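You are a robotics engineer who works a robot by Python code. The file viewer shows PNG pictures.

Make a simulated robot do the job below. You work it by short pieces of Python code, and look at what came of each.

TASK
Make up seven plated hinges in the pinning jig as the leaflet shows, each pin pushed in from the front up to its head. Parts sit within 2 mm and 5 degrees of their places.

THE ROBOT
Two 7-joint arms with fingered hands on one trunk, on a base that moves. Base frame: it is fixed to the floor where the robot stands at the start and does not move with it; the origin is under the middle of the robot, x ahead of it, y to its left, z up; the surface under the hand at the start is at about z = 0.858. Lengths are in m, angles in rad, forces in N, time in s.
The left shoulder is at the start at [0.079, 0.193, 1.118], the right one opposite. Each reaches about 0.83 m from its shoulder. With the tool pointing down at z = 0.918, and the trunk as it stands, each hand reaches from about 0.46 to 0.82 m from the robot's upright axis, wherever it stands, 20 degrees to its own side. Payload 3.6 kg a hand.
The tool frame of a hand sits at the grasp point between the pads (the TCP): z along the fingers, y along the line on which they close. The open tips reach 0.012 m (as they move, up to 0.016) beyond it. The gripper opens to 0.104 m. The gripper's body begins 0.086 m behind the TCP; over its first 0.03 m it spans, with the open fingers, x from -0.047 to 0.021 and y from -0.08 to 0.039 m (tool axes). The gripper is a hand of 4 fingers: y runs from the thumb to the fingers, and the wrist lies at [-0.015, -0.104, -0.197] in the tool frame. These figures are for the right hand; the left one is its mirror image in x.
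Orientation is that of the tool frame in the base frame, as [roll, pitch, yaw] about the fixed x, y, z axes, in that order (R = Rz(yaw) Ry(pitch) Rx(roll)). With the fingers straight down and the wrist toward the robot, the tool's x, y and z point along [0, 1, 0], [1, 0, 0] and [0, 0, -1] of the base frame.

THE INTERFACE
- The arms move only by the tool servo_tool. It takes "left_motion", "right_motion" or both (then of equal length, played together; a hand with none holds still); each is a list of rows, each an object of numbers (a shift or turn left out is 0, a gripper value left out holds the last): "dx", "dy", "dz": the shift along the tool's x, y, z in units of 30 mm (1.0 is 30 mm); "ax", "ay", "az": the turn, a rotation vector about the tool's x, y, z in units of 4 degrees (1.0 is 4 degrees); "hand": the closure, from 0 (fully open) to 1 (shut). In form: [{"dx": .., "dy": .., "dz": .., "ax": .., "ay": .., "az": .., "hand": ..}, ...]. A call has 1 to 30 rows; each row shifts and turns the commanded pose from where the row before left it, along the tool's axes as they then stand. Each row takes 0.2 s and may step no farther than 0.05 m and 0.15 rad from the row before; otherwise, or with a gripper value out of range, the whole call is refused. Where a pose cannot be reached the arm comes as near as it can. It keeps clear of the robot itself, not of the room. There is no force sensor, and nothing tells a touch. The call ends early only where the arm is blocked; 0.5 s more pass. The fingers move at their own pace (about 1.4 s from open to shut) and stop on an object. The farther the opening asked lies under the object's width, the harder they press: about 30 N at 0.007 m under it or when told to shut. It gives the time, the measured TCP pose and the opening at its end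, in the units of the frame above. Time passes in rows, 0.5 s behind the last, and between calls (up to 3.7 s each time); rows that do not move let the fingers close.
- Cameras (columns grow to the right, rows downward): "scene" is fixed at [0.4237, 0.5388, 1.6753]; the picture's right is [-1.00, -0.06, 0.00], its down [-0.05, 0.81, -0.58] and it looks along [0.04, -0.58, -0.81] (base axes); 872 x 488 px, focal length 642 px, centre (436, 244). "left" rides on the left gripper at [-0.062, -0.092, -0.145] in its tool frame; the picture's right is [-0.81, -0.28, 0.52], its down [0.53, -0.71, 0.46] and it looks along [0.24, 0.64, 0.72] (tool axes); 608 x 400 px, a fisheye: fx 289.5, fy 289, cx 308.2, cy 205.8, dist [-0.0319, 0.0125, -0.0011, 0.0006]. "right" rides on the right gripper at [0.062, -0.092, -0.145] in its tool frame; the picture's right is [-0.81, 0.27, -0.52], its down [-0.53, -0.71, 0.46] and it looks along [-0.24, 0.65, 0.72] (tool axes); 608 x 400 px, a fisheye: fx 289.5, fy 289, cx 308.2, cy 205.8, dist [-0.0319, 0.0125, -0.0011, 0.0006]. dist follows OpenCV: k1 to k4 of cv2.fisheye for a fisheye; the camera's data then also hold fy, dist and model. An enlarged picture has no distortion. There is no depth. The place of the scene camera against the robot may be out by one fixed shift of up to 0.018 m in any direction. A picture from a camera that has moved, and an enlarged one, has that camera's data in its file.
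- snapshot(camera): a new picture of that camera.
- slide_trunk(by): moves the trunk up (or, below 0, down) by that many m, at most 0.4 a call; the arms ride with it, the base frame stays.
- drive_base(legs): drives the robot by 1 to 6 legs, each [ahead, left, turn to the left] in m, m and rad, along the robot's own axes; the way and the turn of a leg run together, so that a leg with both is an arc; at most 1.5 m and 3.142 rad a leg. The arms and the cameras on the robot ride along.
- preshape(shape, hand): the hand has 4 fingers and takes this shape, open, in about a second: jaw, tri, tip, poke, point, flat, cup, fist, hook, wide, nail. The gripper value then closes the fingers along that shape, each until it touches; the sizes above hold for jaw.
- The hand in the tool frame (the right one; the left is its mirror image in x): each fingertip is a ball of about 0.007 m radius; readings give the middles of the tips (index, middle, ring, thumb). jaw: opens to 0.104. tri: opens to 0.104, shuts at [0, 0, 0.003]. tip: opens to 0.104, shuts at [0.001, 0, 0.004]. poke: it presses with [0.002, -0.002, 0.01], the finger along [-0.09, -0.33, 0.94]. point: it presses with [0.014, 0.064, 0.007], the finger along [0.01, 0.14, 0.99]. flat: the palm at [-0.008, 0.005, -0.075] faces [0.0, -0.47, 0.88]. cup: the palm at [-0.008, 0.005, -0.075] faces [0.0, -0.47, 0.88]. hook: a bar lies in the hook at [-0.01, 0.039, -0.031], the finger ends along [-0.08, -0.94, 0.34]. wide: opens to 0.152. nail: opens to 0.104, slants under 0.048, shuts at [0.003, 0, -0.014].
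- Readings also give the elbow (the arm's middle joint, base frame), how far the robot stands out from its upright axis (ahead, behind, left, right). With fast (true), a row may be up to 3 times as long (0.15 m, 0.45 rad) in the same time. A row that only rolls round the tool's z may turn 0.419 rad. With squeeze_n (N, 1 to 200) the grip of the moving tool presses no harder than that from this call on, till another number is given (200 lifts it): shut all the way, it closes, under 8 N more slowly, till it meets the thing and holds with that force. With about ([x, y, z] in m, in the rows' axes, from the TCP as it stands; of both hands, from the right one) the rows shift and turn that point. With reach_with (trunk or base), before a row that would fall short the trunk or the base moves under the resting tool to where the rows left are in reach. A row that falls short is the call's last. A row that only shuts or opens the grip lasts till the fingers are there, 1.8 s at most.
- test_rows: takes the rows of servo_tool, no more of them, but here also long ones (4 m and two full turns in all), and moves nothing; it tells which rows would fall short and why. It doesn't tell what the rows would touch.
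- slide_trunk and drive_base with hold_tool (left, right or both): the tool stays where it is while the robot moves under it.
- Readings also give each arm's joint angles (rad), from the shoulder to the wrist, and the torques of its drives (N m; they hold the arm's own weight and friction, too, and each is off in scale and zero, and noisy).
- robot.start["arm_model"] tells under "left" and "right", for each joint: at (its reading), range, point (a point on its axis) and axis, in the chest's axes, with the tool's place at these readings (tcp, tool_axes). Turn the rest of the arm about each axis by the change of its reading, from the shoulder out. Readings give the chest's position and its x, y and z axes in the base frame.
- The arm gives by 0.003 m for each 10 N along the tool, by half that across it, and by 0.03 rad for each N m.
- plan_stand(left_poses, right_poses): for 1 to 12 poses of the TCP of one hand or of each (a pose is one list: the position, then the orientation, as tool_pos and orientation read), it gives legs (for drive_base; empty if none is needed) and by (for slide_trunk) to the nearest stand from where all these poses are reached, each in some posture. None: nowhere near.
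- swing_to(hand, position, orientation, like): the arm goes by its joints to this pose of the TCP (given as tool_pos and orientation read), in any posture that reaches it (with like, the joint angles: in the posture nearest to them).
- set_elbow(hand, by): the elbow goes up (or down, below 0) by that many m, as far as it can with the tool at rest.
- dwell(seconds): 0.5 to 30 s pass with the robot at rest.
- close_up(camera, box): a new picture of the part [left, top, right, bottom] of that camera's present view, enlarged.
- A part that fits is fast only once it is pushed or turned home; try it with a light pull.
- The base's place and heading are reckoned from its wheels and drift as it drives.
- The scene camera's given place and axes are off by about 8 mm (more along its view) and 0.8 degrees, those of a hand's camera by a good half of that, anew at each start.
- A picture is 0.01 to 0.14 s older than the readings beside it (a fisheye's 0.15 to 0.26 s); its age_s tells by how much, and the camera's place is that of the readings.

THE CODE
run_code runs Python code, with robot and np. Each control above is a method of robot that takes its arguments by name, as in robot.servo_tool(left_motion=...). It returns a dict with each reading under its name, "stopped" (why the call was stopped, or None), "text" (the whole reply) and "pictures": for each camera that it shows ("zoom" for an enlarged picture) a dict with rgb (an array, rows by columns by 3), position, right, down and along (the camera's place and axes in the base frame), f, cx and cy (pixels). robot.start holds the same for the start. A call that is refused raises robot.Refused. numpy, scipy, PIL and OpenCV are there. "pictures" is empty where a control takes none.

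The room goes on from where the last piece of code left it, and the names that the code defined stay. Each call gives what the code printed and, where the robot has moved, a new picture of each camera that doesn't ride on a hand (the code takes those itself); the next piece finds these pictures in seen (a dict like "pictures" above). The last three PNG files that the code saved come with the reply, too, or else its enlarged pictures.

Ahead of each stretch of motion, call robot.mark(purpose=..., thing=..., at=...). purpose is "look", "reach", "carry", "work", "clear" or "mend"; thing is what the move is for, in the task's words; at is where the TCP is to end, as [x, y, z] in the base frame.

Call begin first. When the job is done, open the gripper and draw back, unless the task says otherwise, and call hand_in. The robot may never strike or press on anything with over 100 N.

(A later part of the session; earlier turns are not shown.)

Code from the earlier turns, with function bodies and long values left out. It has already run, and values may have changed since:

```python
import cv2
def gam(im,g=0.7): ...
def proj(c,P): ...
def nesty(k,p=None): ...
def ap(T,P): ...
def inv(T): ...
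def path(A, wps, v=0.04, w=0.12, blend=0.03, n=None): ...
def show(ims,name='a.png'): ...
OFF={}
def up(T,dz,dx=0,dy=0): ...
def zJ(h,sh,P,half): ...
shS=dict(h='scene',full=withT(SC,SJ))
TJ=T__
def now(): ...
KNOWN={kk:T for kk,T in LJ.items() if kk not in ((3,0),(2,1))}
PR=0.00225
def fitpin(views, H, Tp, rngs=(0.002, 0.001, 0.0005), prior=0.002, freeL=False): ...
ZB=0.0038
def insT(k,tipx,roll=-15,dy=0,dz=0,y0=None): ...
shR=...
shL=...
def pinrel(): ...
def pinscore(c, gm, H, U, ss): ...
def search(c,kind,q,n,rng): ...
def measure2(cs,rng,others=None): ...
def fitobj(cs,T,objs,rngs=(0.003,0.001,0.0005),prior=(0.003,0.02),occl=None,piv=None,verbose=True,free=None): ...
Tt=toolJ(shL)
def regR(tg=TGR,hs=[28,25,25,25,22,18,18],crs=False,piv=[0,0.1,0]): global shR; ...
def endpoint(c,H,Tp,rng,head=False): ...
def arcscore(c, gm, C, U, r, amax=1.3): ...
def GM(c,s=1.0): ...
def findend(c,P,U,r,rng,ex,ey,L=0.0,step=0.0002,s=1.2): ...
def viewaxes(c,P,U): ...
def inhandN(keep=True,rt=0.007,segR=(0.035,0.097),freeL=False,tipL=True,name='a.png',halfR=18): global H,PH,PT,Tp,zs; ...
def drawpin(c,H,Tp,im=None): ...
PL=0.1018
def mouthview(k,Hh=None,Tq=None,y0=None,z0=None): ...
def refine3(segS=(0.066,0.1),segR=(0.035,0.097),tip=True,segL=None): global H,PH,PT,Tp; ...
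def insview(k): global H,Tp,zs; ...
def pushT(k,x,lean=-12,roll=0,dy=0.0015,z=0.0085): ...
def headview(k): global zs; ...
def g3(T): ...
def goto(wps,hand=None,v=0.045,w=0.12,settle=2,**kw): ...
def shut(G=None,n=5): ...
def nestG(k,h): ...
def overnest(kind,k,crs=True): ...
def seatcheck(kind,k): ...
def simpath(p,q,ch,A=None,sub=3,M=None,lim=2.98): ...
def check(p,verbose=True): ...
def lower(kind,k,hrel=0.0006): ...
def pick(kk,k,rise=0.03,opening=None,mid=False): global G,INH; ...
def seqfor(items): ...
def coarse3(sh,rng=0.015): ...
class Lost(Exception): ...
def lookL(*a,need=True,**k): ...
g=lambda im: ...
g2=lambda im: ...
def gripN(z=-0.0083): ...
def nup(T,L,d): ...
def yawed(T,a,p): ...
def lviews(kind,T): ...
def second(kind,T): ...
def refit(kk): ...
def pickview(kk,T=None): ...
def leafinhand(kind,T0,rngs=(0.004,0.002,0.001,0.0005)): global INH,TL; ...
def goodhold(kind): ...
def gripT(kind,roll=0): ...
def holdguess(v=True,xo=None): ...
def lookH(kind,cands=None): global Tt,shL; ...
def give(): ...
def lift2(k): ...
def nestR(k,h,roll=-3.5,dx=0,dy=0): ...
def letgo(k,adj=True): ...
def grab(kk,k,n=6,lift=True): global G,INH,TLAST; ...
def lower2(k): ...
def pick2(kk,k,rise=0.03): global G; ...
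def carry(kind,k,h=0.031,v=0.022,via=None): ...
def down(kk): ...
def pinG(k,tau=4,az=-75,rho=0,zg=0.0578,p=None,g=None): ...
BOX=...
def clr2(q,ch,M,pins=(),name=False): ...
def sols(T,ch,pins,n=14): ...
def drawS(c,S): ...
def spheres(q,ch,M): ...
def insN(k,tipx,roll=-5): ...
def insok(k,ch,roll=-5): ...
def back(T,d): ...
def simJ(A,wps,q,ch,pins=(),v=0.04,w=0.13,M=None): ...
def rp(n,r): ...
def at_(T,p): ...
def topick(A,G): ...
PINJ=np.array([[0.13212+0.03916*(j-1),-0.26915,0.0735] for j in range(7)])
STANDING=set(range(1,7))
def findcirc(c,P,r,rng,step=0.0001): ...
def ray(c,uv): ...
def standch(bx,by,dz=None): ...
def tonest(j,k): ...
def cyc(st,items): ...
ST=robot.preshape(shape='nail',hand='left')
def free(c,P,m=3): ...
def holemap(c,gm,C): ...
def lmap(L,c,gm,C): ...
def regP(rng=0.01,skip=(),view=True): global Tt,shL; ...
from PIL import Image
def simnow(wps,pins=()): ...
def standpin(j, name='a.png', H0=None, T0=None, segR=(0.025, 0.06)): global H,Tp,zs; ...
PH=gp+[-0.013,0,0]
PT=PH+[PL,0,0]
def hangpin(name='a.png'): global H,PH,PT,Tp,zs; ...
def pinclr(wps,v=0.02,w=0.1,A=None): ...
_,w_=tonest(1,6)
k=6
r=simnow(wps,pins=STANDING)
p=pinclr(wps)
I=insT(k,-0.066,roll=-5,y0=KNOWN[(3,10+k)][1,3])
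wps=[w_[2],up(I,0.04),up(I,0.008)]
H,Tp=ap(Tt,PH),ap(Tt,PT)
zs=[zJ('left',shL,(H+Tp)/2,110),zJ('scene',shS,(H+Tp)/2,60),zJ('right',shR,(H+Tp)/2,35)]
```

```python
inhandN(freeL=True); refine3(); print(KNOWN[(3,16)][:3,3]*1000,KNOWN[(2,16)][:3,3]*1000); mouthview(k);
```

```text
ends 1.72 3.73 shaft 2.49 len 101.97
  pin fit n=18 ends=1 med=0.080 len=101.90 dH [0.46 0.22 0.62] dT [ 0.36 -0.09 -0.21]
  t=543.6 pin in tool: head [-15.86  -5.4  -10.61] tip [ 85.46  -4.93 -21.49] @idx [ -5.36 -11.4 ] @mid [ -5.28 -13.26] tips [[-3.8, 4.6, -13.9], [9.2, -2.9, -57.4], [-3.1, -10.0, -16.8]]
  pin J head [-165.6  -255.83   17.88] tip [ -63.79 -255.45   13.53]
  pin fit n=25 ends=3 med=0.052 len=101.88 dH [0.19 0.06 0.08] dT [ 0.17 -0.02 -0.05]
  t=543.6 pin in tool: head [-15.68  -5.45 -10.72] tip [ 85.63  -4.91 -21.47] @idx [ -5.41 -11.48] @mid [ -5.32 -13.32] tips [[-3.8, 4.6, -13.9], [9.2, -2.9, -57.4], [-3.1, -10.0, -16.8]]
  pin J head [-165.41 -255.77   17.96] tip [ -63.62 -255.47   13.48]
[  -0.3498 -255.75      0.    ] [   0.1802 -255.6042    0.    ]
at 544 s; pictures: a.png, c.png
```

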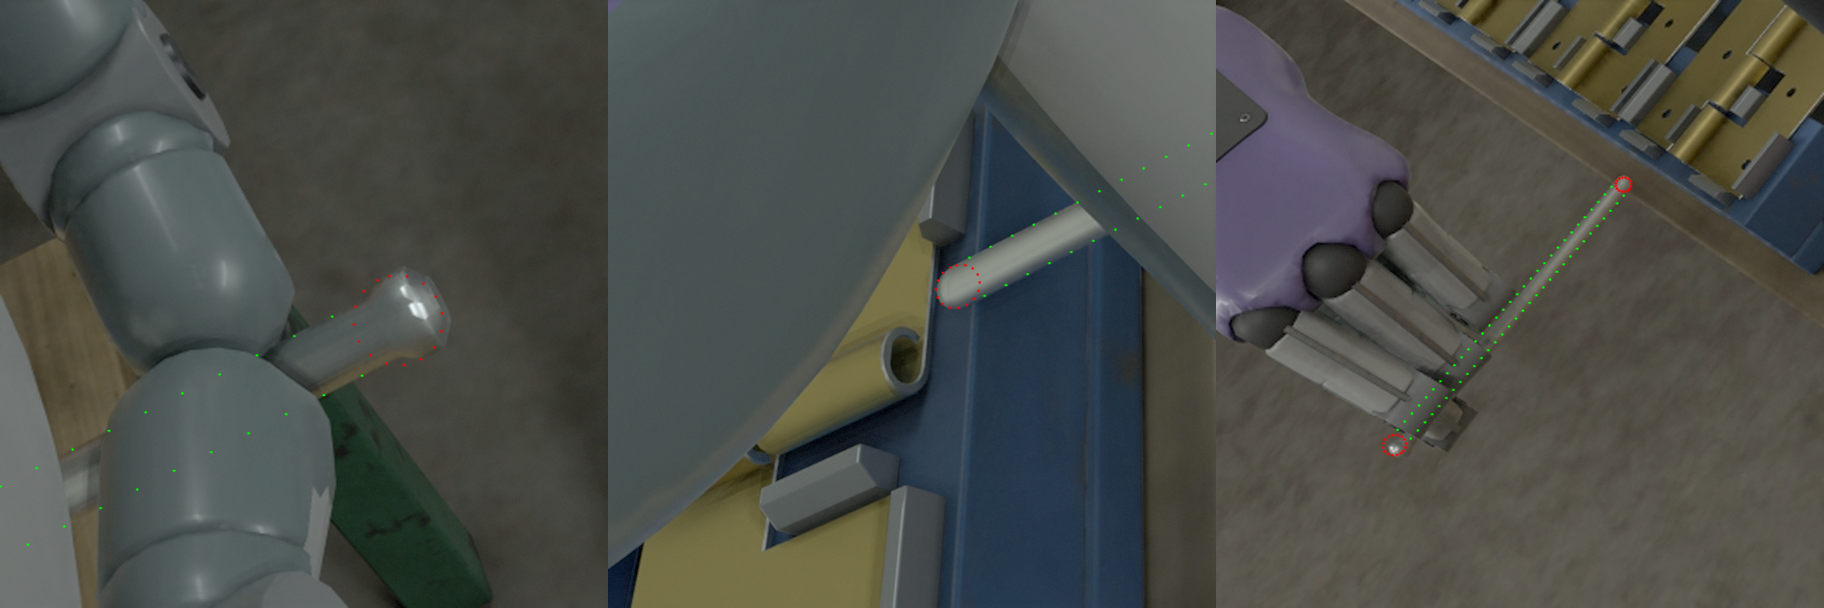

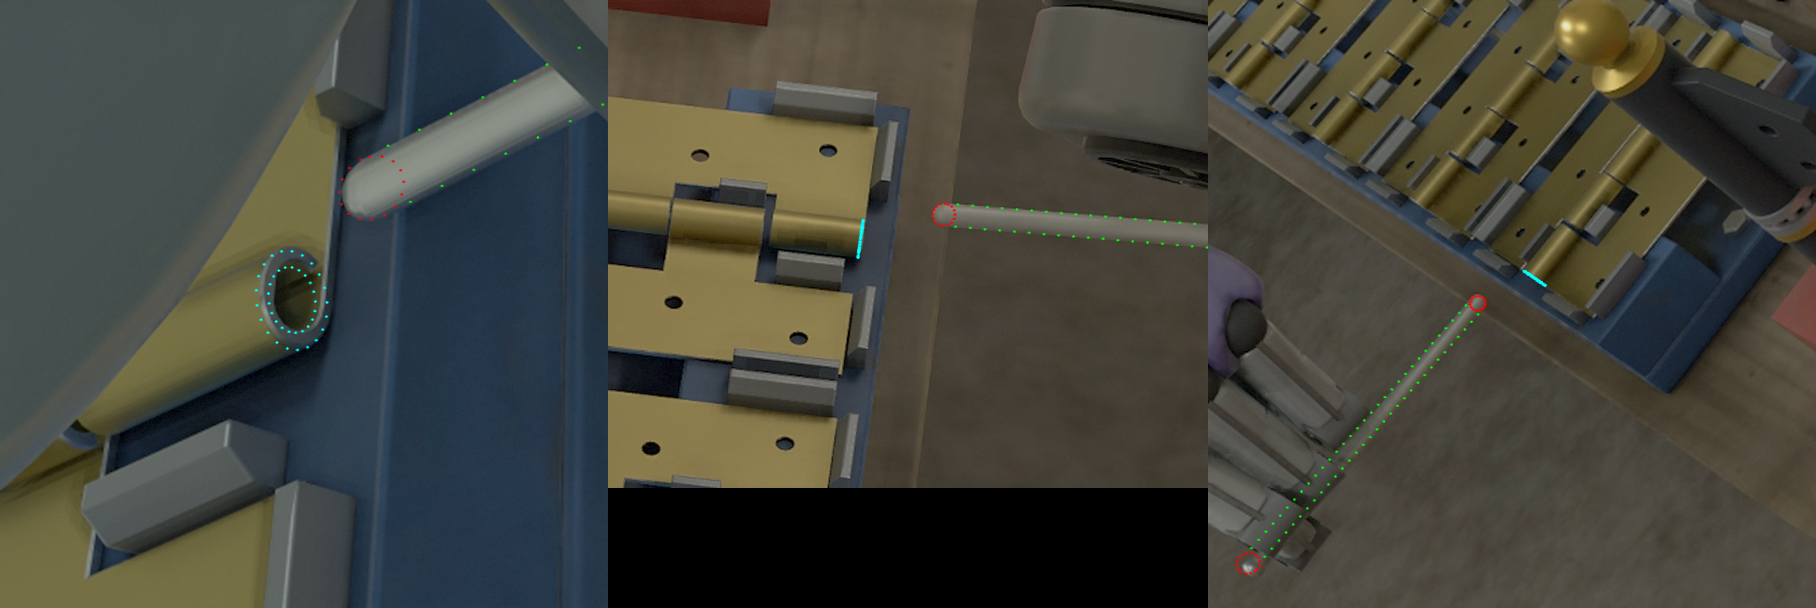

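```python
def yk(k): return KNOWN[(3,10+k)][1,3]
def tomouth(k,x,v=0.008,settle=3,**kw):
    goto([insT(k,x,roll=-5,y0=yk(k),**kw)],v=v,w=0.04,settle=settle); print('  give',np.round(give()*1000,1),ST['left_grip_width'])
def measmouth(k,rt=0.003):
    lookL(False,piv=[-0.04,nesty(k),0]); inhandN(freeL=True,rt=rt); refine3(); mouthview(k); print('  tip off (y,z) mm',np.round((Tp[1:]-[yk(k),ZB])*1000,2),'head off',np.round((H[1:]-[yk(k),ZB])*1000,2))
tomouth(k,-0.053,dz=0.0003); measmouth(k)
```

```text
sim: rows 4 err 0.0000 clear 0.131/0.131 margin 0.42 q [ 1.29  1.35 -1.95  2.05 -1.13  0.62  1.73]
left t=545.1 J [-150.5094 -271.0861  -10.9508] err mm [-0.24  0.62  1.19] deg [0.07 0.09 0.23] w 0.0001 stopped None
  give [-0.2  0.6  1.2] 0.0001
  fit n=463 holes=7 med=0.047mm d [-1.23  0.42  0.28] [ 0.01 -0.29 -0.18] sd [0.33 0.11 0.26]
  ends 2.04 3.41 shaft 2.43 len 100.27
  pin fit n=18 ends=2 med=0.047 len=100.50 dH [ 0.03 -0.11 -0.13] dT [ 0.27 -0.08 -0.04]
  t=545.1 pin in tool: head [-14.39  -4.5   -9.31] tip [ 85.35  -5.21 -21.62] @idx [ -4.54 -10.04] @mid [ -4.67 -12.17] tips [[-3.8, 4.6, -13.9], [9.2, -2.9, -57.4], [-3.1, -10.0, -16.8]]
  pin J head [-152.5  -257.59    2.94] tip [ -52.01 -255.9     4.04]
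  pin fit n=26 ends=3 med=0.030 len=100.43 dH [-0.01 -0.02  0.03] dT [-0.08  0.01  0.  ]
  t=545.1 pin in tool: head [-14.4   -4.48  -9.34] tip [ 85.28  -5.22 -21.62] @idx [ -4.53 -10.07] @mid [ -4.66 -12.2 ] tips [[-3.8, 4.6, -13.9], [9.2, -2.9, -57.4], [-3.1, -10.0, -16.8]]
  pin J head [-152.5  -257.61    2.98] tip [ -52.09 -255.88    4.05]
  tip off (y,z) mm [-0.13  0.25] head off [-1.86 -0.82]
at 545 s; pictures: scene, a.png, c.png
```

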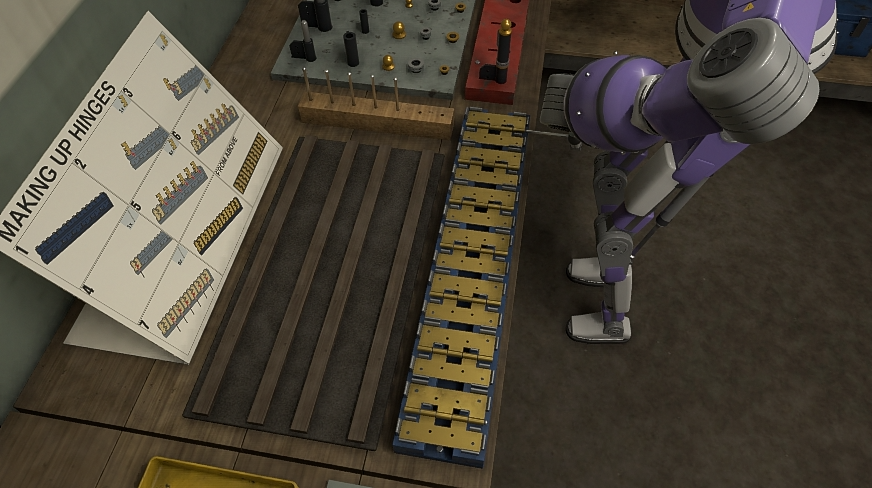

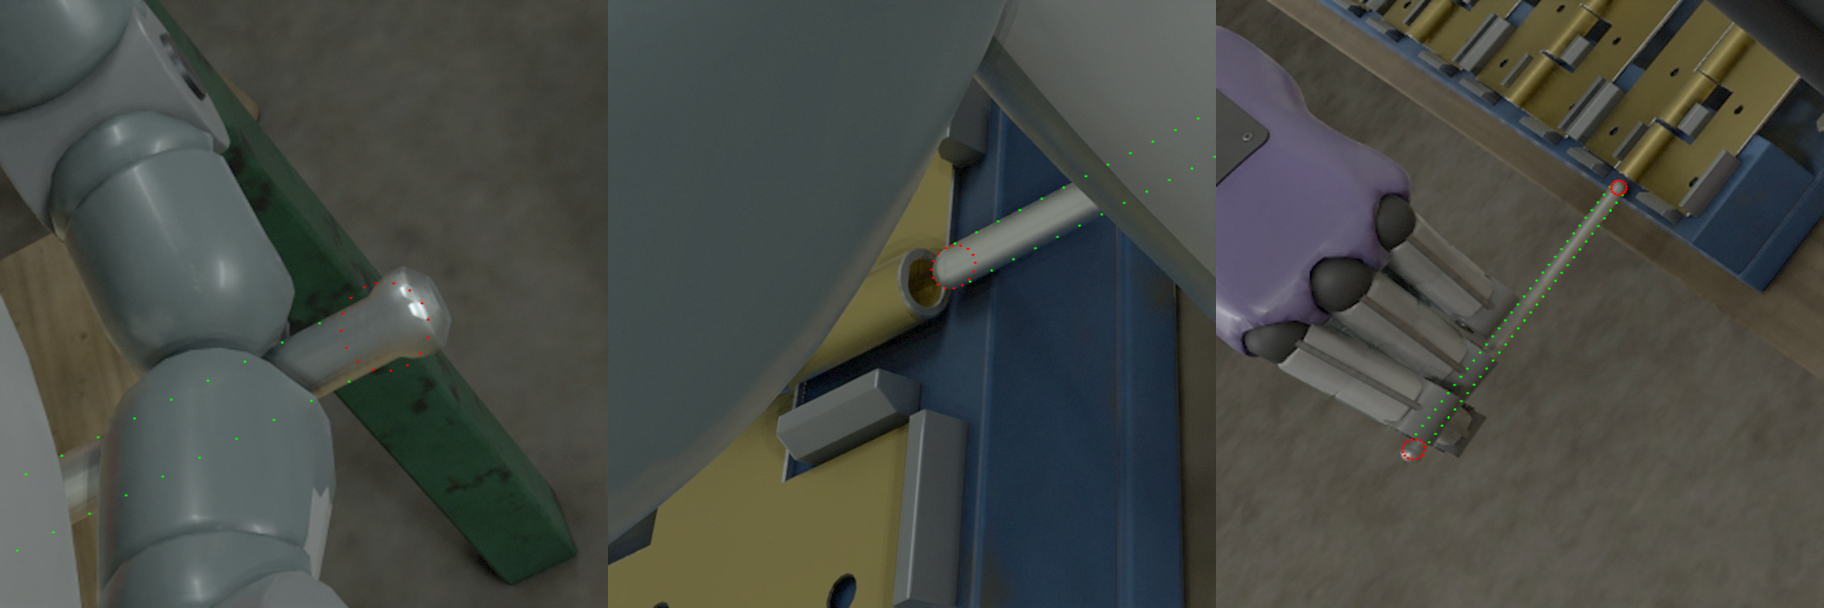

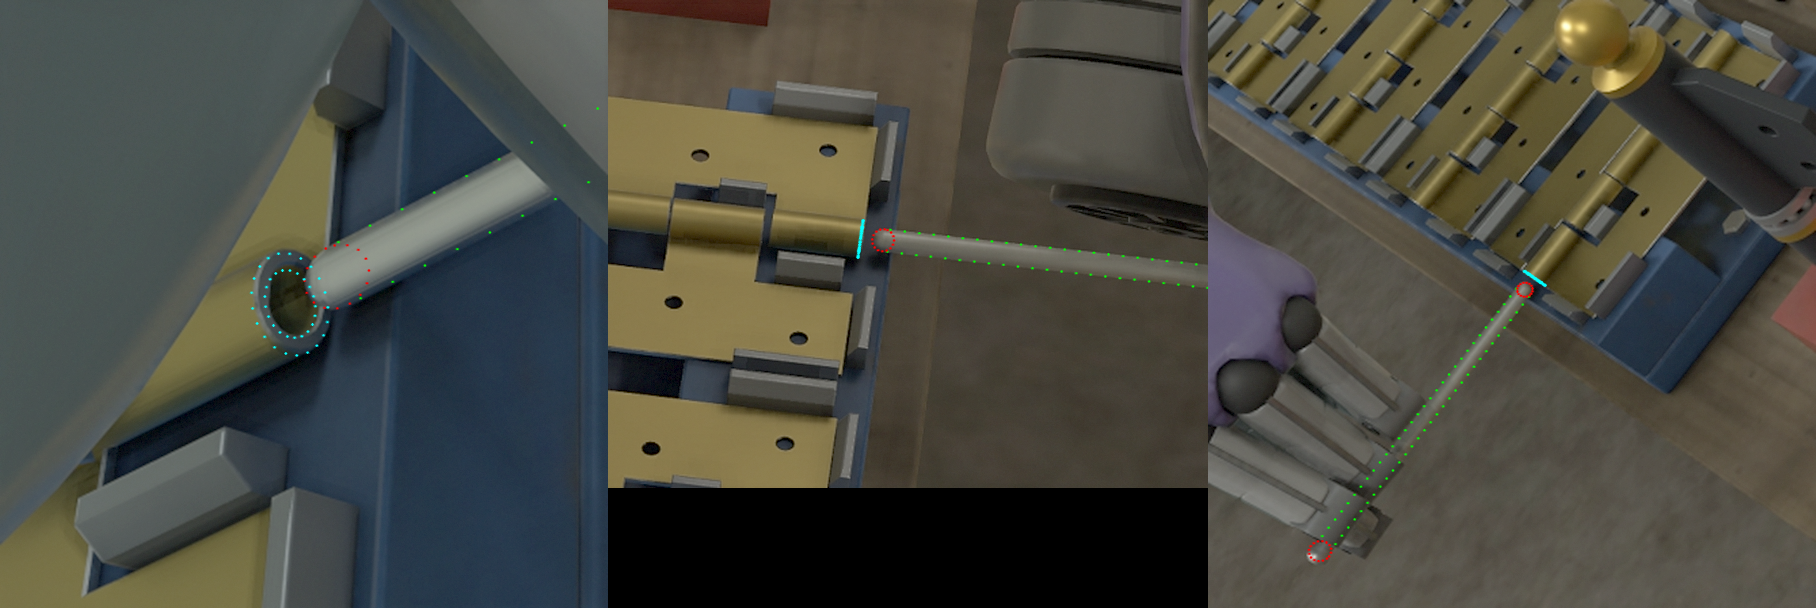

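```python
PH=np.array([-0.0157,-0.0047,-0.0096])
robot.mark(purpose='work',thing='pin',at=ap(TJ,insT(k,0.02,roll=-5)[:3,3]).tolist())
tomouth(k,-0.038,v=0.004,settle=2)
lookL(False,piv=[-0.04,nesty(k),0]); insview(k)
```

```text
sim: rows 6 err 0.0000 clear 0.127/0.127 margin 0.47 q [ 1.3   1.31 -1.93  2.   -1.1   0.66  1.72]
left t=546.8 J [-135.6952 -270.3217  -10.8759] err mm [ 0.57 -0.11  1.02] deg [ 0.11 -0.31  0.14] w 0.0001 stopped None
  give [ 0.6 -0.1  1. ] 0.0001
  fit n=498 holes=8 med=0.044mm d [ 0.1   0.07 -2.46] [-0.06  0.22  0.15] sd [0.28 0.1  0.26]
  pin fit n=19 ends=1 med=0.101 len=101.80 dH [1.04 0.72 1.12] dT [ 1.09 -0.28 -2.58]
  t=546.8 pin in tool: head [-14.81  -5.33 -10.89] tip [ 86.65  -5.18 -19.16] @idx [ -5.32 -11.41] @mid [ -5.29 -12.82] tips [[-3.8, 4.6, -13.9], [9.2, -2.9, -57.4], [-3.1, -10.0, -16.8]]
  pin J head [-138.78 -254.86    7.  ] tip [ -37.04 -256.11    3.69] tool [-125.4 -261.4   -5. ]
at 547 s; pictures: scene, a.png
```

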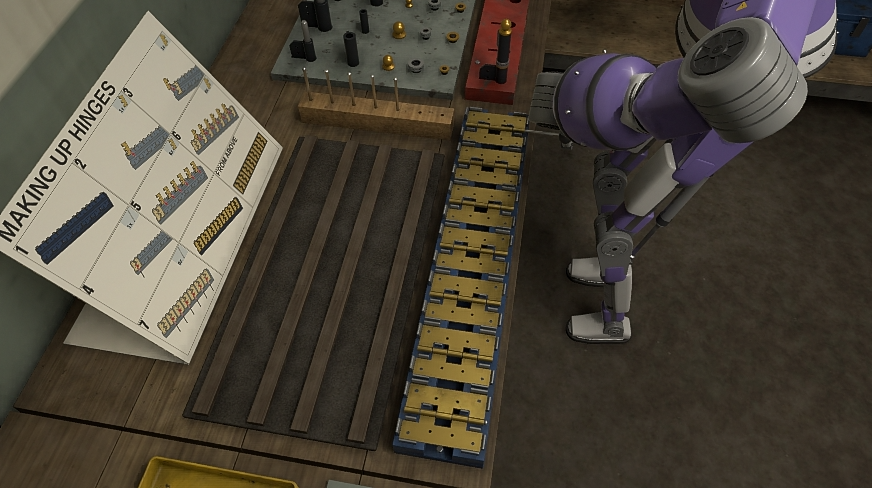

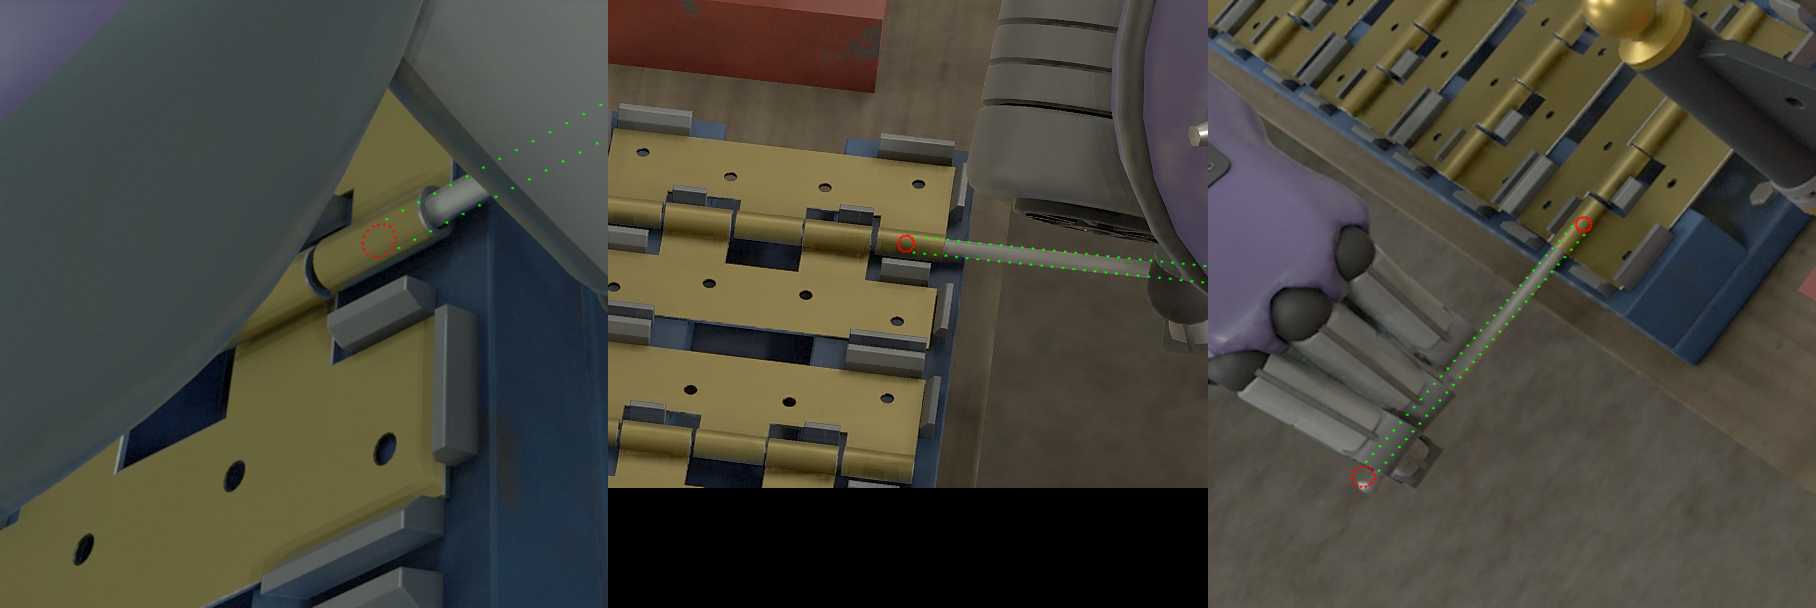

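```python
goto([(insT(k,-0.033,roll=-5,y0=yk(k)),0.003),(insT(k,-0.005,roll=-5,y0=yk(k)),0.006)],w=0.04); print(np.round(give()*1000,1),ST['left_grip_width'])
lookL(False,piv=[-0.04,nesty(k),0]); insview(k); print(np.round(ap(Tt,PH)*1000,1),np.round(ap(Tt,PT)*1000,1))
```

```text
sim: rows 9 err 0.0000 clear 0.128/0.128 margin 0.51 q [ 1.31  1.24 -1.89  1.91 -1.04  0.71  1.7 ]
left t=549.1 J [-104.9064 -271.7742  -11.8336] err mm [-1.86 -1.2   2.55] deg [ 0.04 -0.   -0.1 ] w 0.0001 stopped None
[-1.9 -1.2  2.5] 0.0001
  fit n=530 holes=7 med=0.054mm d [ 3.41  0.92 -0.36] [ 0.11 -0.58  0.25] sd [0.33 0.15 0.43]
  pin fit n=6 ends=1 med=0.005 len=101.80 dH [ 0.98 -0.75 -1.47] dT [ 1.1  -0.11 -0.14]
  t=549.1 pin in tool: head [-14.52  -4.09  -8.21] tip [ 86.38  -5.14 -21.61] @idx [-4.15 -9.01] @mid [ -4.33 -11.31] tips [[-3.8, 4.6, -13.9], [9.2, -2.9, -57.4], [-3.1, -10.0, -16.8]]
  pin J head [-109.08 -257.11    3.41] tip [  -7.28 -256.91    3.7 ] tool [ -95.8 -262.2   -6.2]
[-110.1 -256.4    4.9] [  -8.4 -256.8    3.8]
at 549 s; pictures: scene, a.png
```

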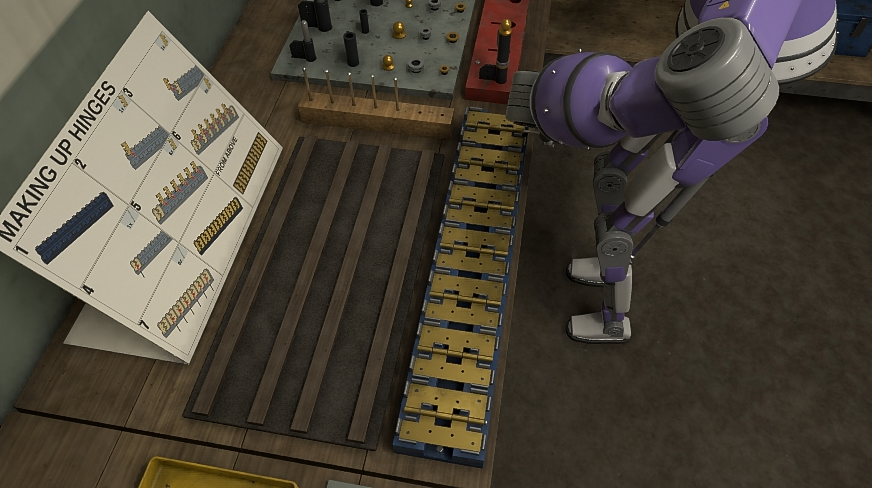

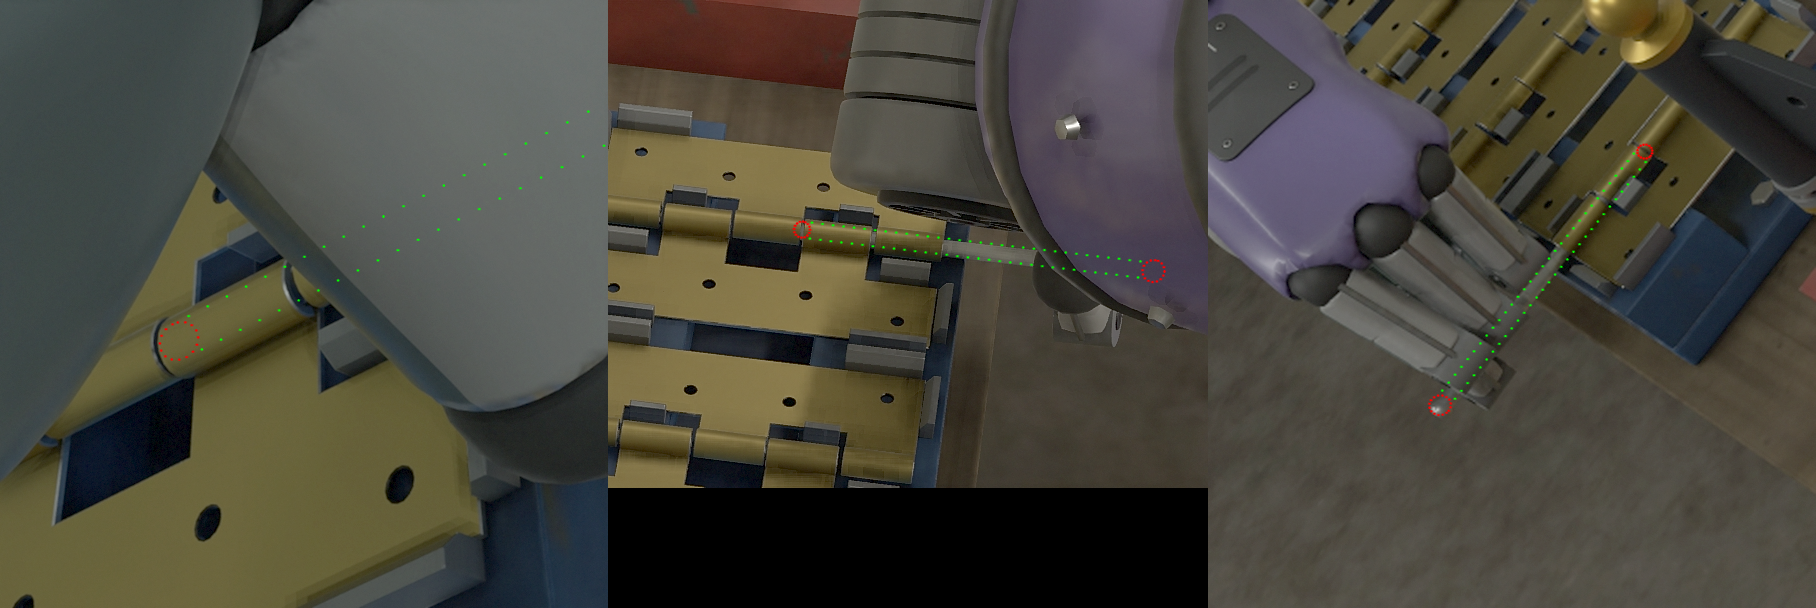

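```python
goto([(insT(k,-0.0075,roll=-5,y0=yk(k)),0.002),(insT(k,0.005,roll=-5,y0=yk(k)),0.004)],w=0.04); print(np.round(give()*1000,1),ST['left_grip_width'])
o=OFF['left'].copy(); lookL(False,piv=[-0.04,nesty(k),0]); insview(k); print(np.round(ap(Tt,PH)*1000,1),np.round(ap(Tt,PT)*1000,1))
def headinhand():
    z=zJ('left',shL,ap(Tt,[-0.010,-0.002,-0.011]),35); H_=ap(Tt,PH); u=Tt[:3,:3]@(PT-PH); u/=np.linalg.norm(u)
    show([drawpin(z,H_,H_+u*PL)],'b.png')
headinhand()
```

```text
sim: rows 6 err 0.0000 clear 0.127/0.127 margin 0.60 q [ 1.31  1.22 -1.87  1.87 -1.03  0.72  1.7 ]
left t=550.8 J [ -91.7319 -270.799   -13.7553] err mm [-2.16 -0.97  1.57] deg [-0.06  0.13  0.11] w 0.0008 stopped None
[-2.2 -1.   1.6] 0.0008
  fit n=542 holes=7 med=0.036mm d [ 1.14 -0.86  0.27] [-0.12 -0.05 -0.22] sd [0.27 0.13 0.38]
  pin J head [ -97.83 -255.12    3.58] tip [   3.86 -254.73    3.49] tool [ -83.4 -260.8   -7.4]
[ -97.8 -255.1    3.6] [   3.9 -254.7    3.5]
at 551 s; pictures: scene, a.png, b.png
```

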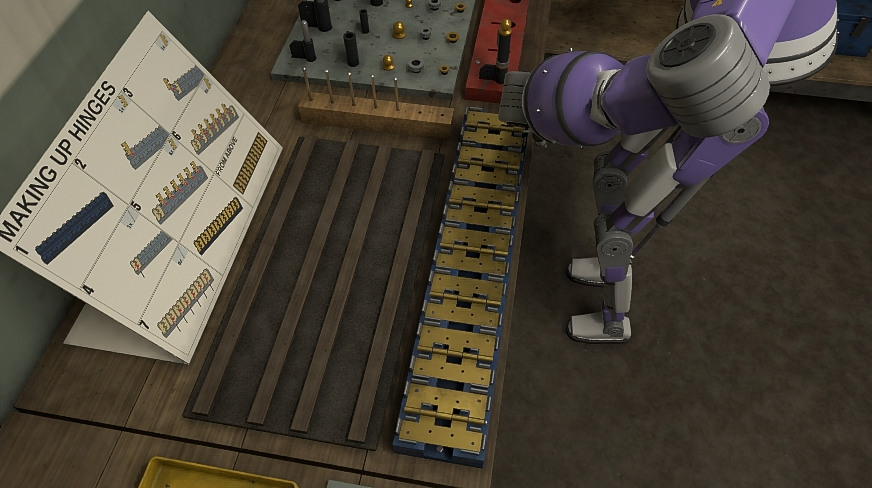

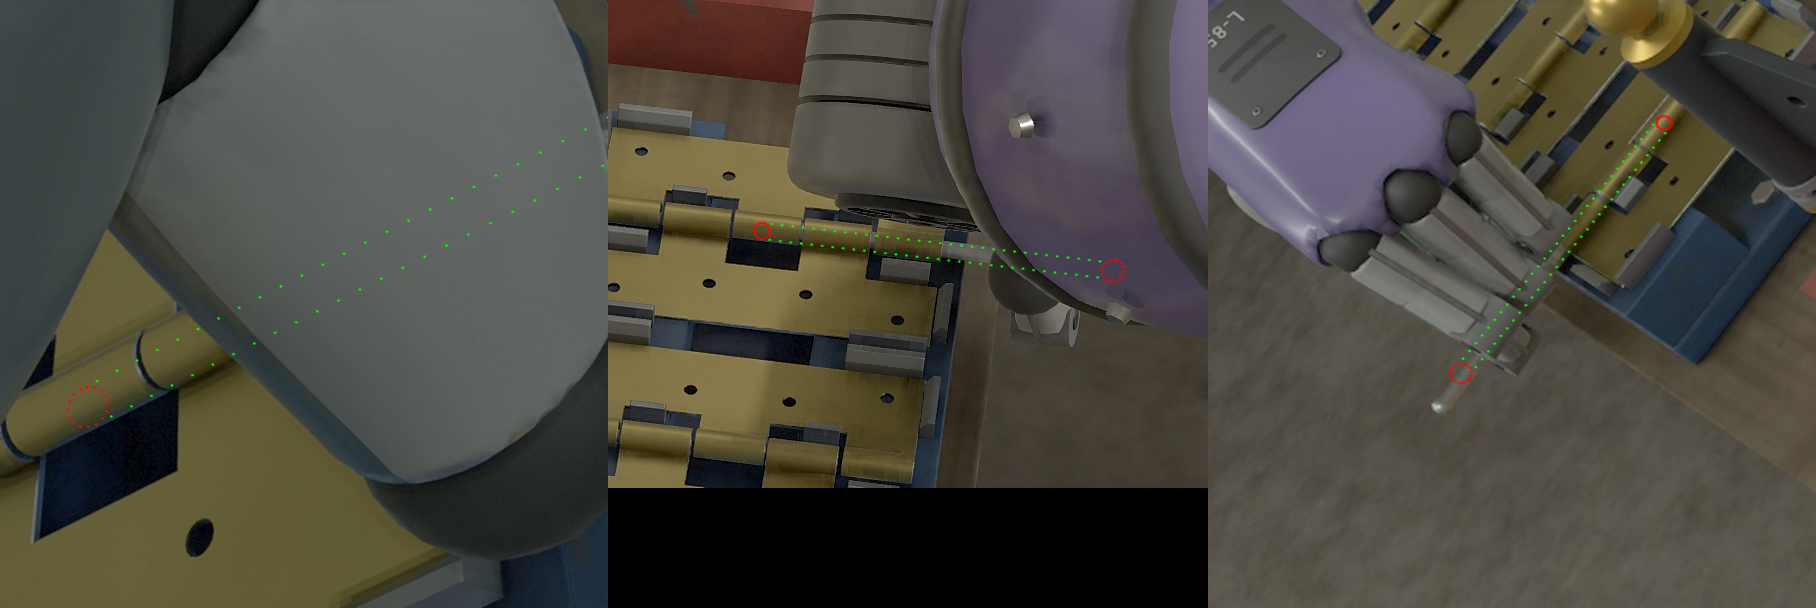

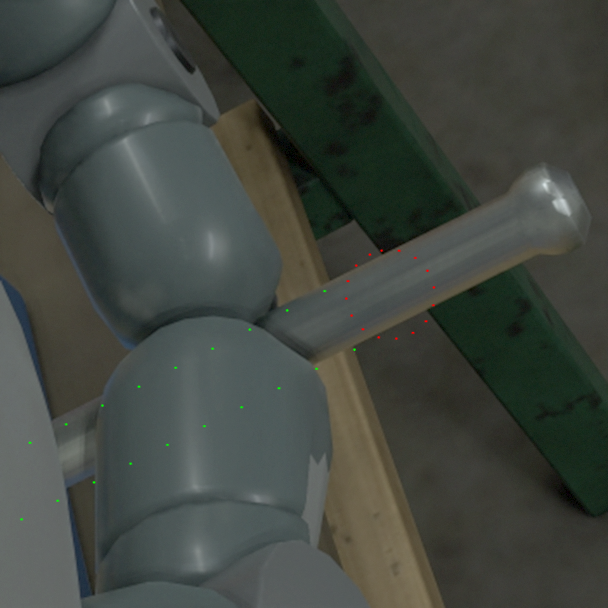

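```python
y=yk(k)
zs=[zJ('left',shL,[-0.005,y,0.004],28),zJ('scene',shS,[-0.015,y,0.004],30),zJ('right',shR,[-0.015,y,0.004],12)]
ims=[]
for z in zs:
    im=gam(z['rgb'],0.6).copy()
    for x in (-0.0497,-0.03,-0.01,0.01,0.03):
        for t in np.arange(0,6.28,0.4): q=proj(z,np.array([x,y,ZB])+0.00385*np.array([0,np.cos(t),np.sin(t)])); cv2.circle(im,(int(q[0]*16),int(q[1]*16)),10,(0,255,255),-1,cv2.LINE_AA,4)
    ims.append(im)
show([ims[0],ims[2]],'a.png'); Image.fromarray(ims[1]).resize((1744,976),Image.LANCZOS).save('b.png')
```

```text
at 551 s; pictures: a.png, b.png
```

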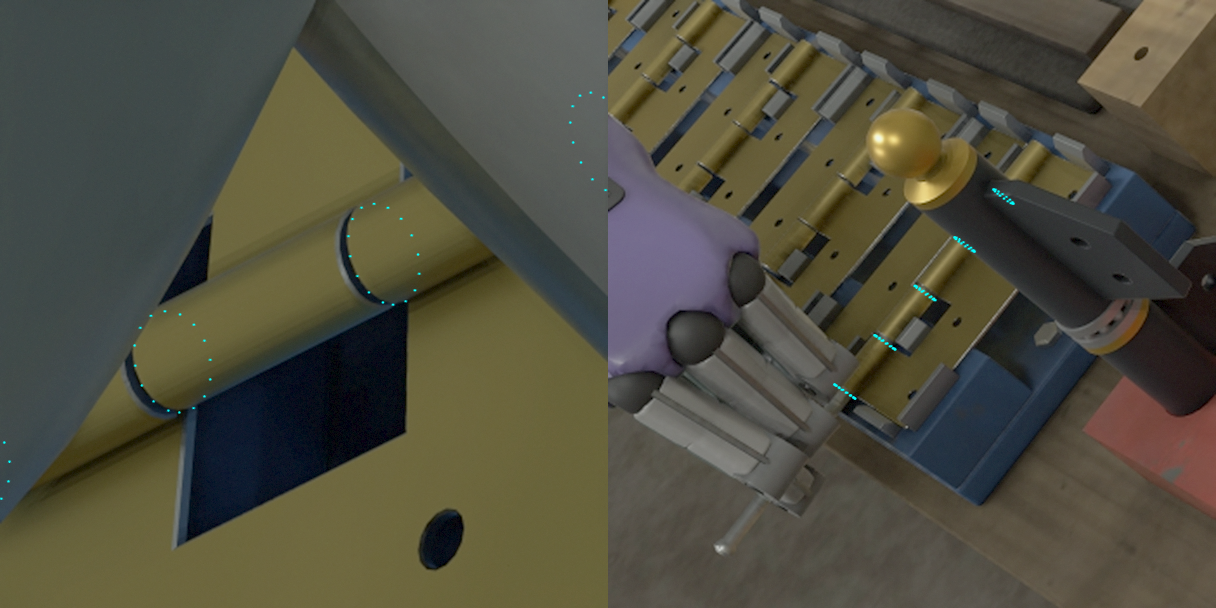

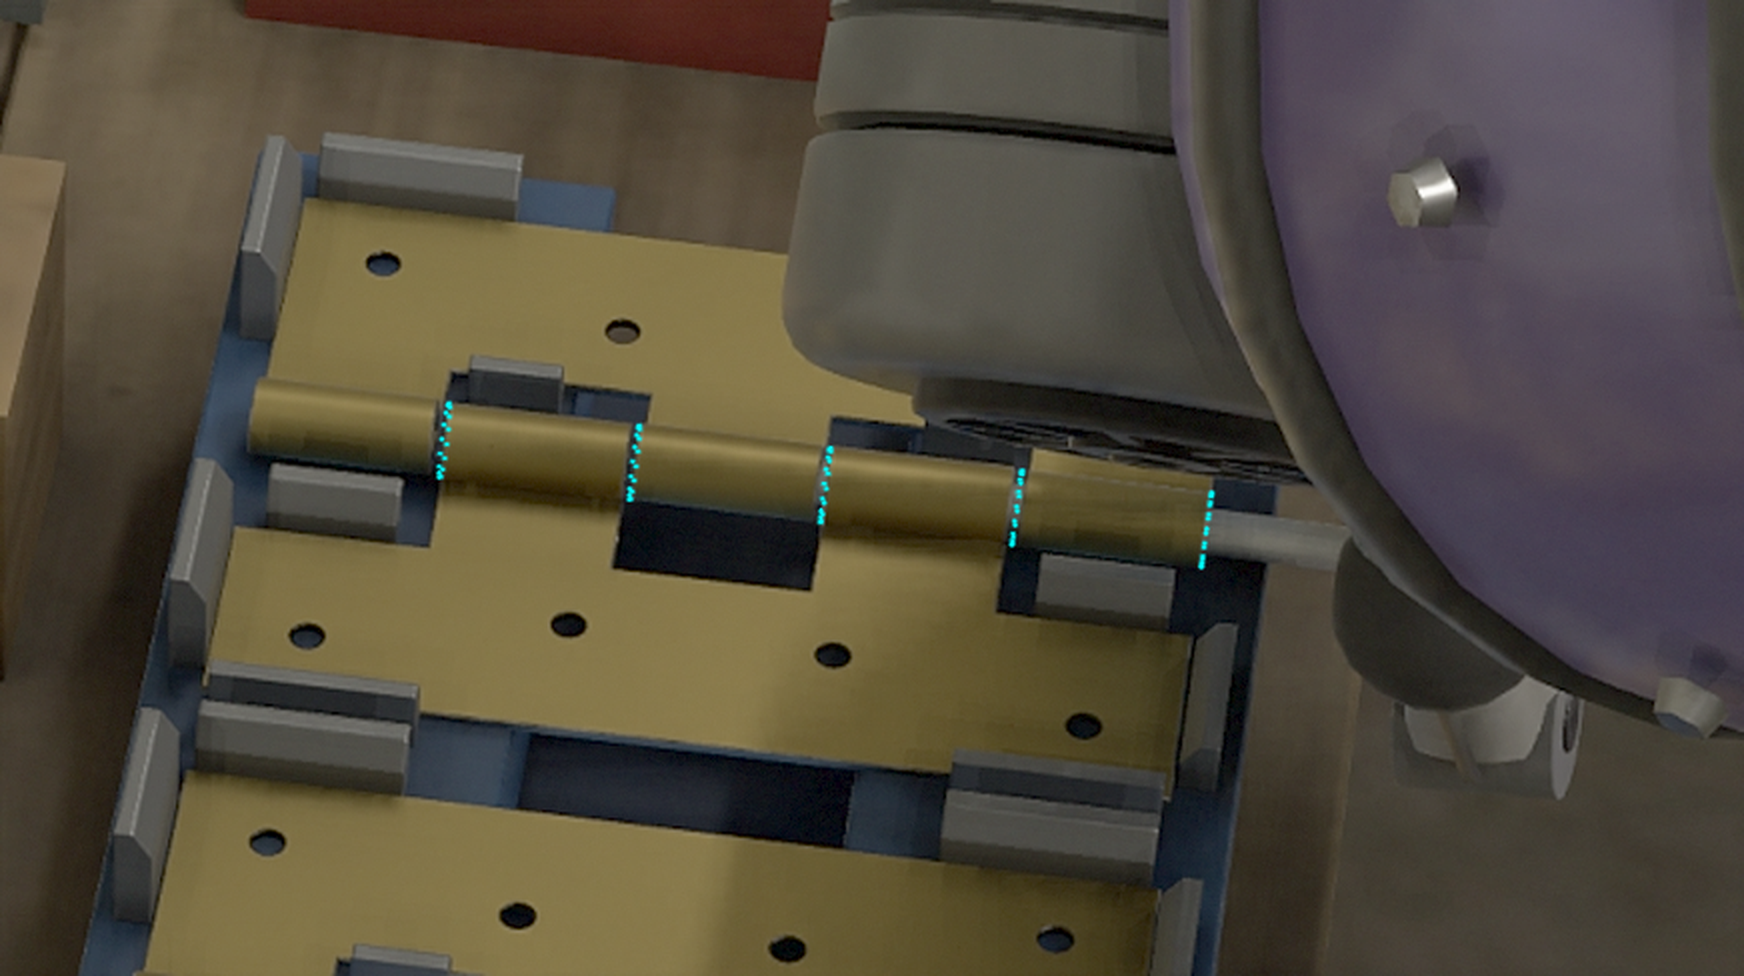

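```python
H=np.array([-0.110,y,ZB]); u=np.array([1.,0,0]); Tp=H+u*PL
zs=[zJ('left',shL,H+u*0.016,40),zJ('right',shR,H+u*0.03,10),zJ('scene',shS,[-0.05,y,0.004],25)]
Hc,s=findend(zs[0],H,-u,0.00305,0.003,*viewaxes(zs[0],H,u),L=0.012); Hr,s2=findend(zs[1],H,-u,0.00305,0.003,*viewaxes(zs[1],H,u),L=0.012,s=0.9)
O=[zs[0]['position'],zs[1]['position']]; D=[(a-o)/np.linalg.norm(a-o) for a,o in zip((Hc,Hr),O)]
A=sum(np.eye(3)-np.outer(d,d) for d in D); b=sum((np.eye(3)-np.outer(d,d))@o for d,o in zip(D,O)); H=np.linalg.solve(A,b); print(H*1000,[round(1000*np.linalg.norm(np.cross(H-o,d)),2) for d,o in zip(D,O)])
u=np.array([-0.0497,y,ZB])-H; u/=np.linalg.norm(u); Tp=H+u*PL; print(Tp*1000)
H,Tp=fitpin([(zs[0],[(0.004,0.020)],True,False),(zs[1],[(0.004,0.016),(0.032,0.058)],True,False),(zs[2],[(0.047,0.059)],False,False)],H,Tp,(0.001,0.0005),prior=0.002)
print(H*1000,Tp*1000,'axis',y*1000,ZB*1000); pinrel()
show([drawpin(z,H,Tp) if z['rgb'].shape[1]<700 else drawpin(z,H,Tp)[:,136:736] for z in zs])
```

```text
[-108.635  -256.3462    2.3077] [np.float64(0.18), np.float64(0.18)]
[  -6.8729 -255.3167    4.8844]
  pin fit n=14 ends=2 med=0.037 len=101.80 dH [ 0.03 -0.09 -0.18] dT [ 0.04 -0.34 -0.53]
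[-108.6074 -256.4335    2.1321] [  -6.8346 -255.6561    4.354 ] axis -255.74999753604067 3.8
  t=550.8 pin in tool: head [-26.21  -3.51  -6.78] tip [ 74.57  -4.21 -21.13] @idx [-3.63 -9.3 ] @mid [ -3.75 -11.76] tips [[-3.8, 4.6, -13.9], [9.2, -2.9, -57.4], [-3.1, -10.0, -16.8]]
at 551 s; pictures: a.png
```

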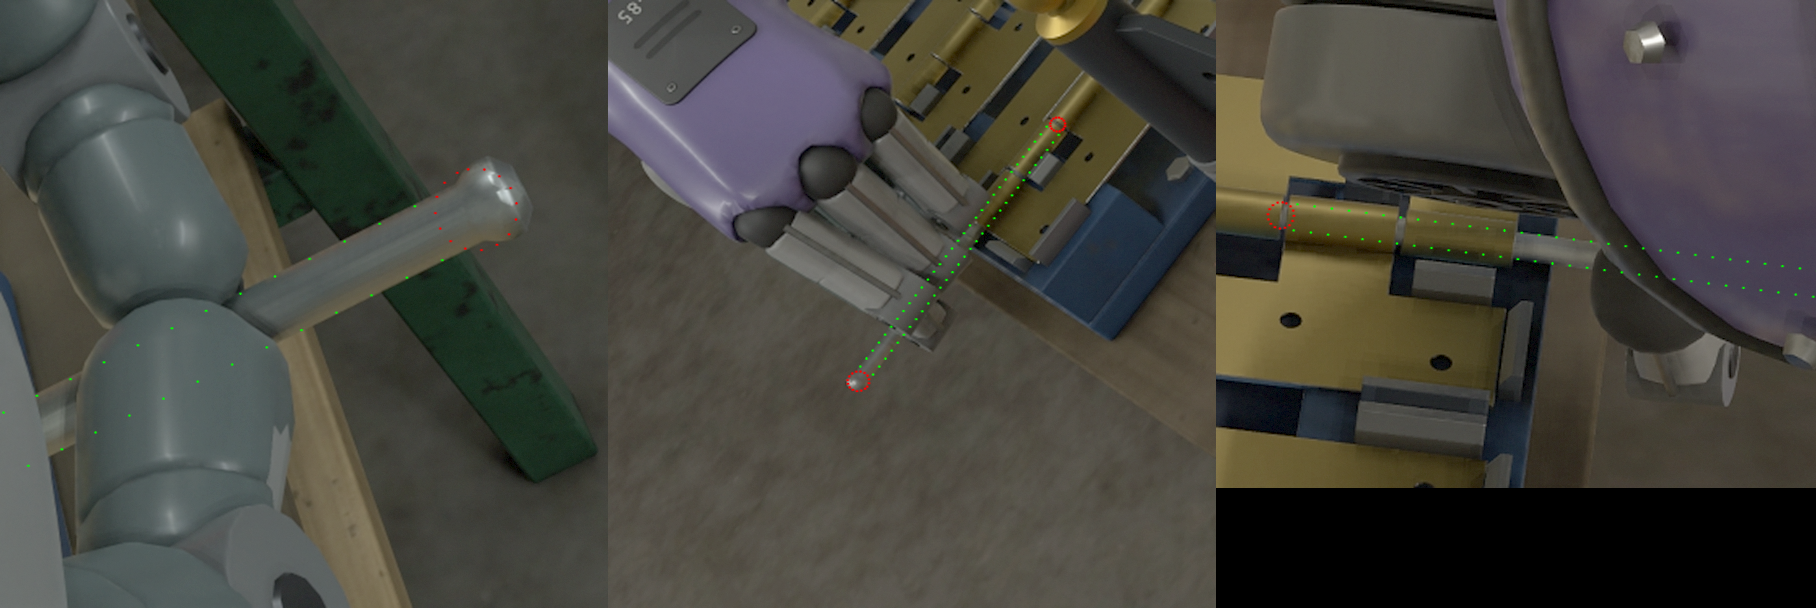

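```python
PH,PT=pinrel()
A0=now(); gp=ap(A0,[-0.003,-0.0037,-0.0101]); print(gp*1000)
corr=np.array([0,yk(k)-gp[1],ZB+0.0004-gp[2]]); print(corr*1000)
W1=up(A0,corr[2],dy=corr[1],dx=-0.001); W2=up(A0,corr[2],dy=corr[1],dx=0.015)
r=simnow([W1,W2])
robot.mark(purpose='mend',thing='pin',at=ap(TJ,W2[:3,3]).tolist())
goto([W1],v=0.002,settle=1); print(np.round(give()*1000,1))
def stuckpin(Hg,name='a.png'):
    global H,Tp,zs
    y=yk(k); H=np.array(Hg); u=np.array([1.,0,0])
    zs=[zJ('left',shL,H+u*0.012,40),zJ('right',shR,H+u*0.02,10),zJ('scene',shS,[-0.05,y,0.004],25)]
    Hc,s=findend(zs[0],H,-u,0.00305,0.006,*viewaxes(zs[0],H,u),L=0.008); Hr,s2=findend(zs[1],H,-u,0.00305,0.006,*viewaxes(zs[1],H,u),L=0.008,s=0.9)
    O=[zs[0]['position'],zs[1]['position']]; D=[(a-o)/np.linalg.norm(a-o) for a,o in zip((Hc,Hr),O)]
    A=sum(np.eye(3)-np.outer(d,d) for d in D); b=sum((np.eye(3)-np.outer(d,d))@o for d,o in zip(D,O)); H=np.linalg.solve(A,b); gap=1000*np.linalg.norm(np.cross(H-O[0],D[0]))
    u=np.array([-0.0497,y,ZB])-H; u/=np.linalg.norm(u); Tp=H+u*PL
    print('  head',np.round(H*1000,1),'off',np.round((H[1:]-[y,ZB])*1000,1),'tip x %.1f'%(Tp[0]*1000),'gap %.2f scores %.1f %.1f'%(gap,s,s2),'in tool',np.round(ap(inv(Tt),H)*1000,1))
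    show([drawpin(z,H,Tp) if z['rgb'].shape[1]<700 else drawpin(z,H,Tp)[:,136:736] for z in zs],name)
lookL(False,piv=[-0.04,nesty(k),0]); stuckpin(ap(Tt,PH))
```

```text
t=550.8 pin in tool: head [-26.21  -3.51  -6.78] tip [ 74.57  -4.21 -21.13] @idx [-3.63 -9.3 ] @mid [ -3.75 -11.76] tips [[-3.8, 4.6, -13.9], [9.2, -2.9, -57.4], [-3.1, -10.0, -16.8]]
[ -85.1631 -256.2226    2.6601]
[0.     0.4726 1.5399]
   sim    n=1 err 0.0002 clr 0.003 jig/7@0 marg 0.65 dq 0.05 [ 1.37  1.19 -1.91  1.83 -0.98  0.74  1.68]
  sim: rows 2 err 0.0000 clear 0.128/0.128 margin 0.63 q [ 1.36  1.22 -1.93  1.88 -1.01  0.71  1.69]
left t=551.5 J [ -90.471  -269.542   -12.9553] err mm [ 0.18 -0.46  0.84] deg [-0.13  0.03  0.18] w 0.0006 stopped None
[ 0.2 -0.5  0.8]
  fit n=560 holes=6 med=0.043mm d [-2.97  0.61  1.78] [-0.19  0.2  -0.06] sd [0.29 0.15 0.41]
  head [-107.4 -256.2    1.9] off [-0.5 -1.9] tip x -5.6 gap 0.49 scores 2.1 3.3 in tool [-27.   -3.9  -7. ]
at 552 s; pictures: scene, a.png
```

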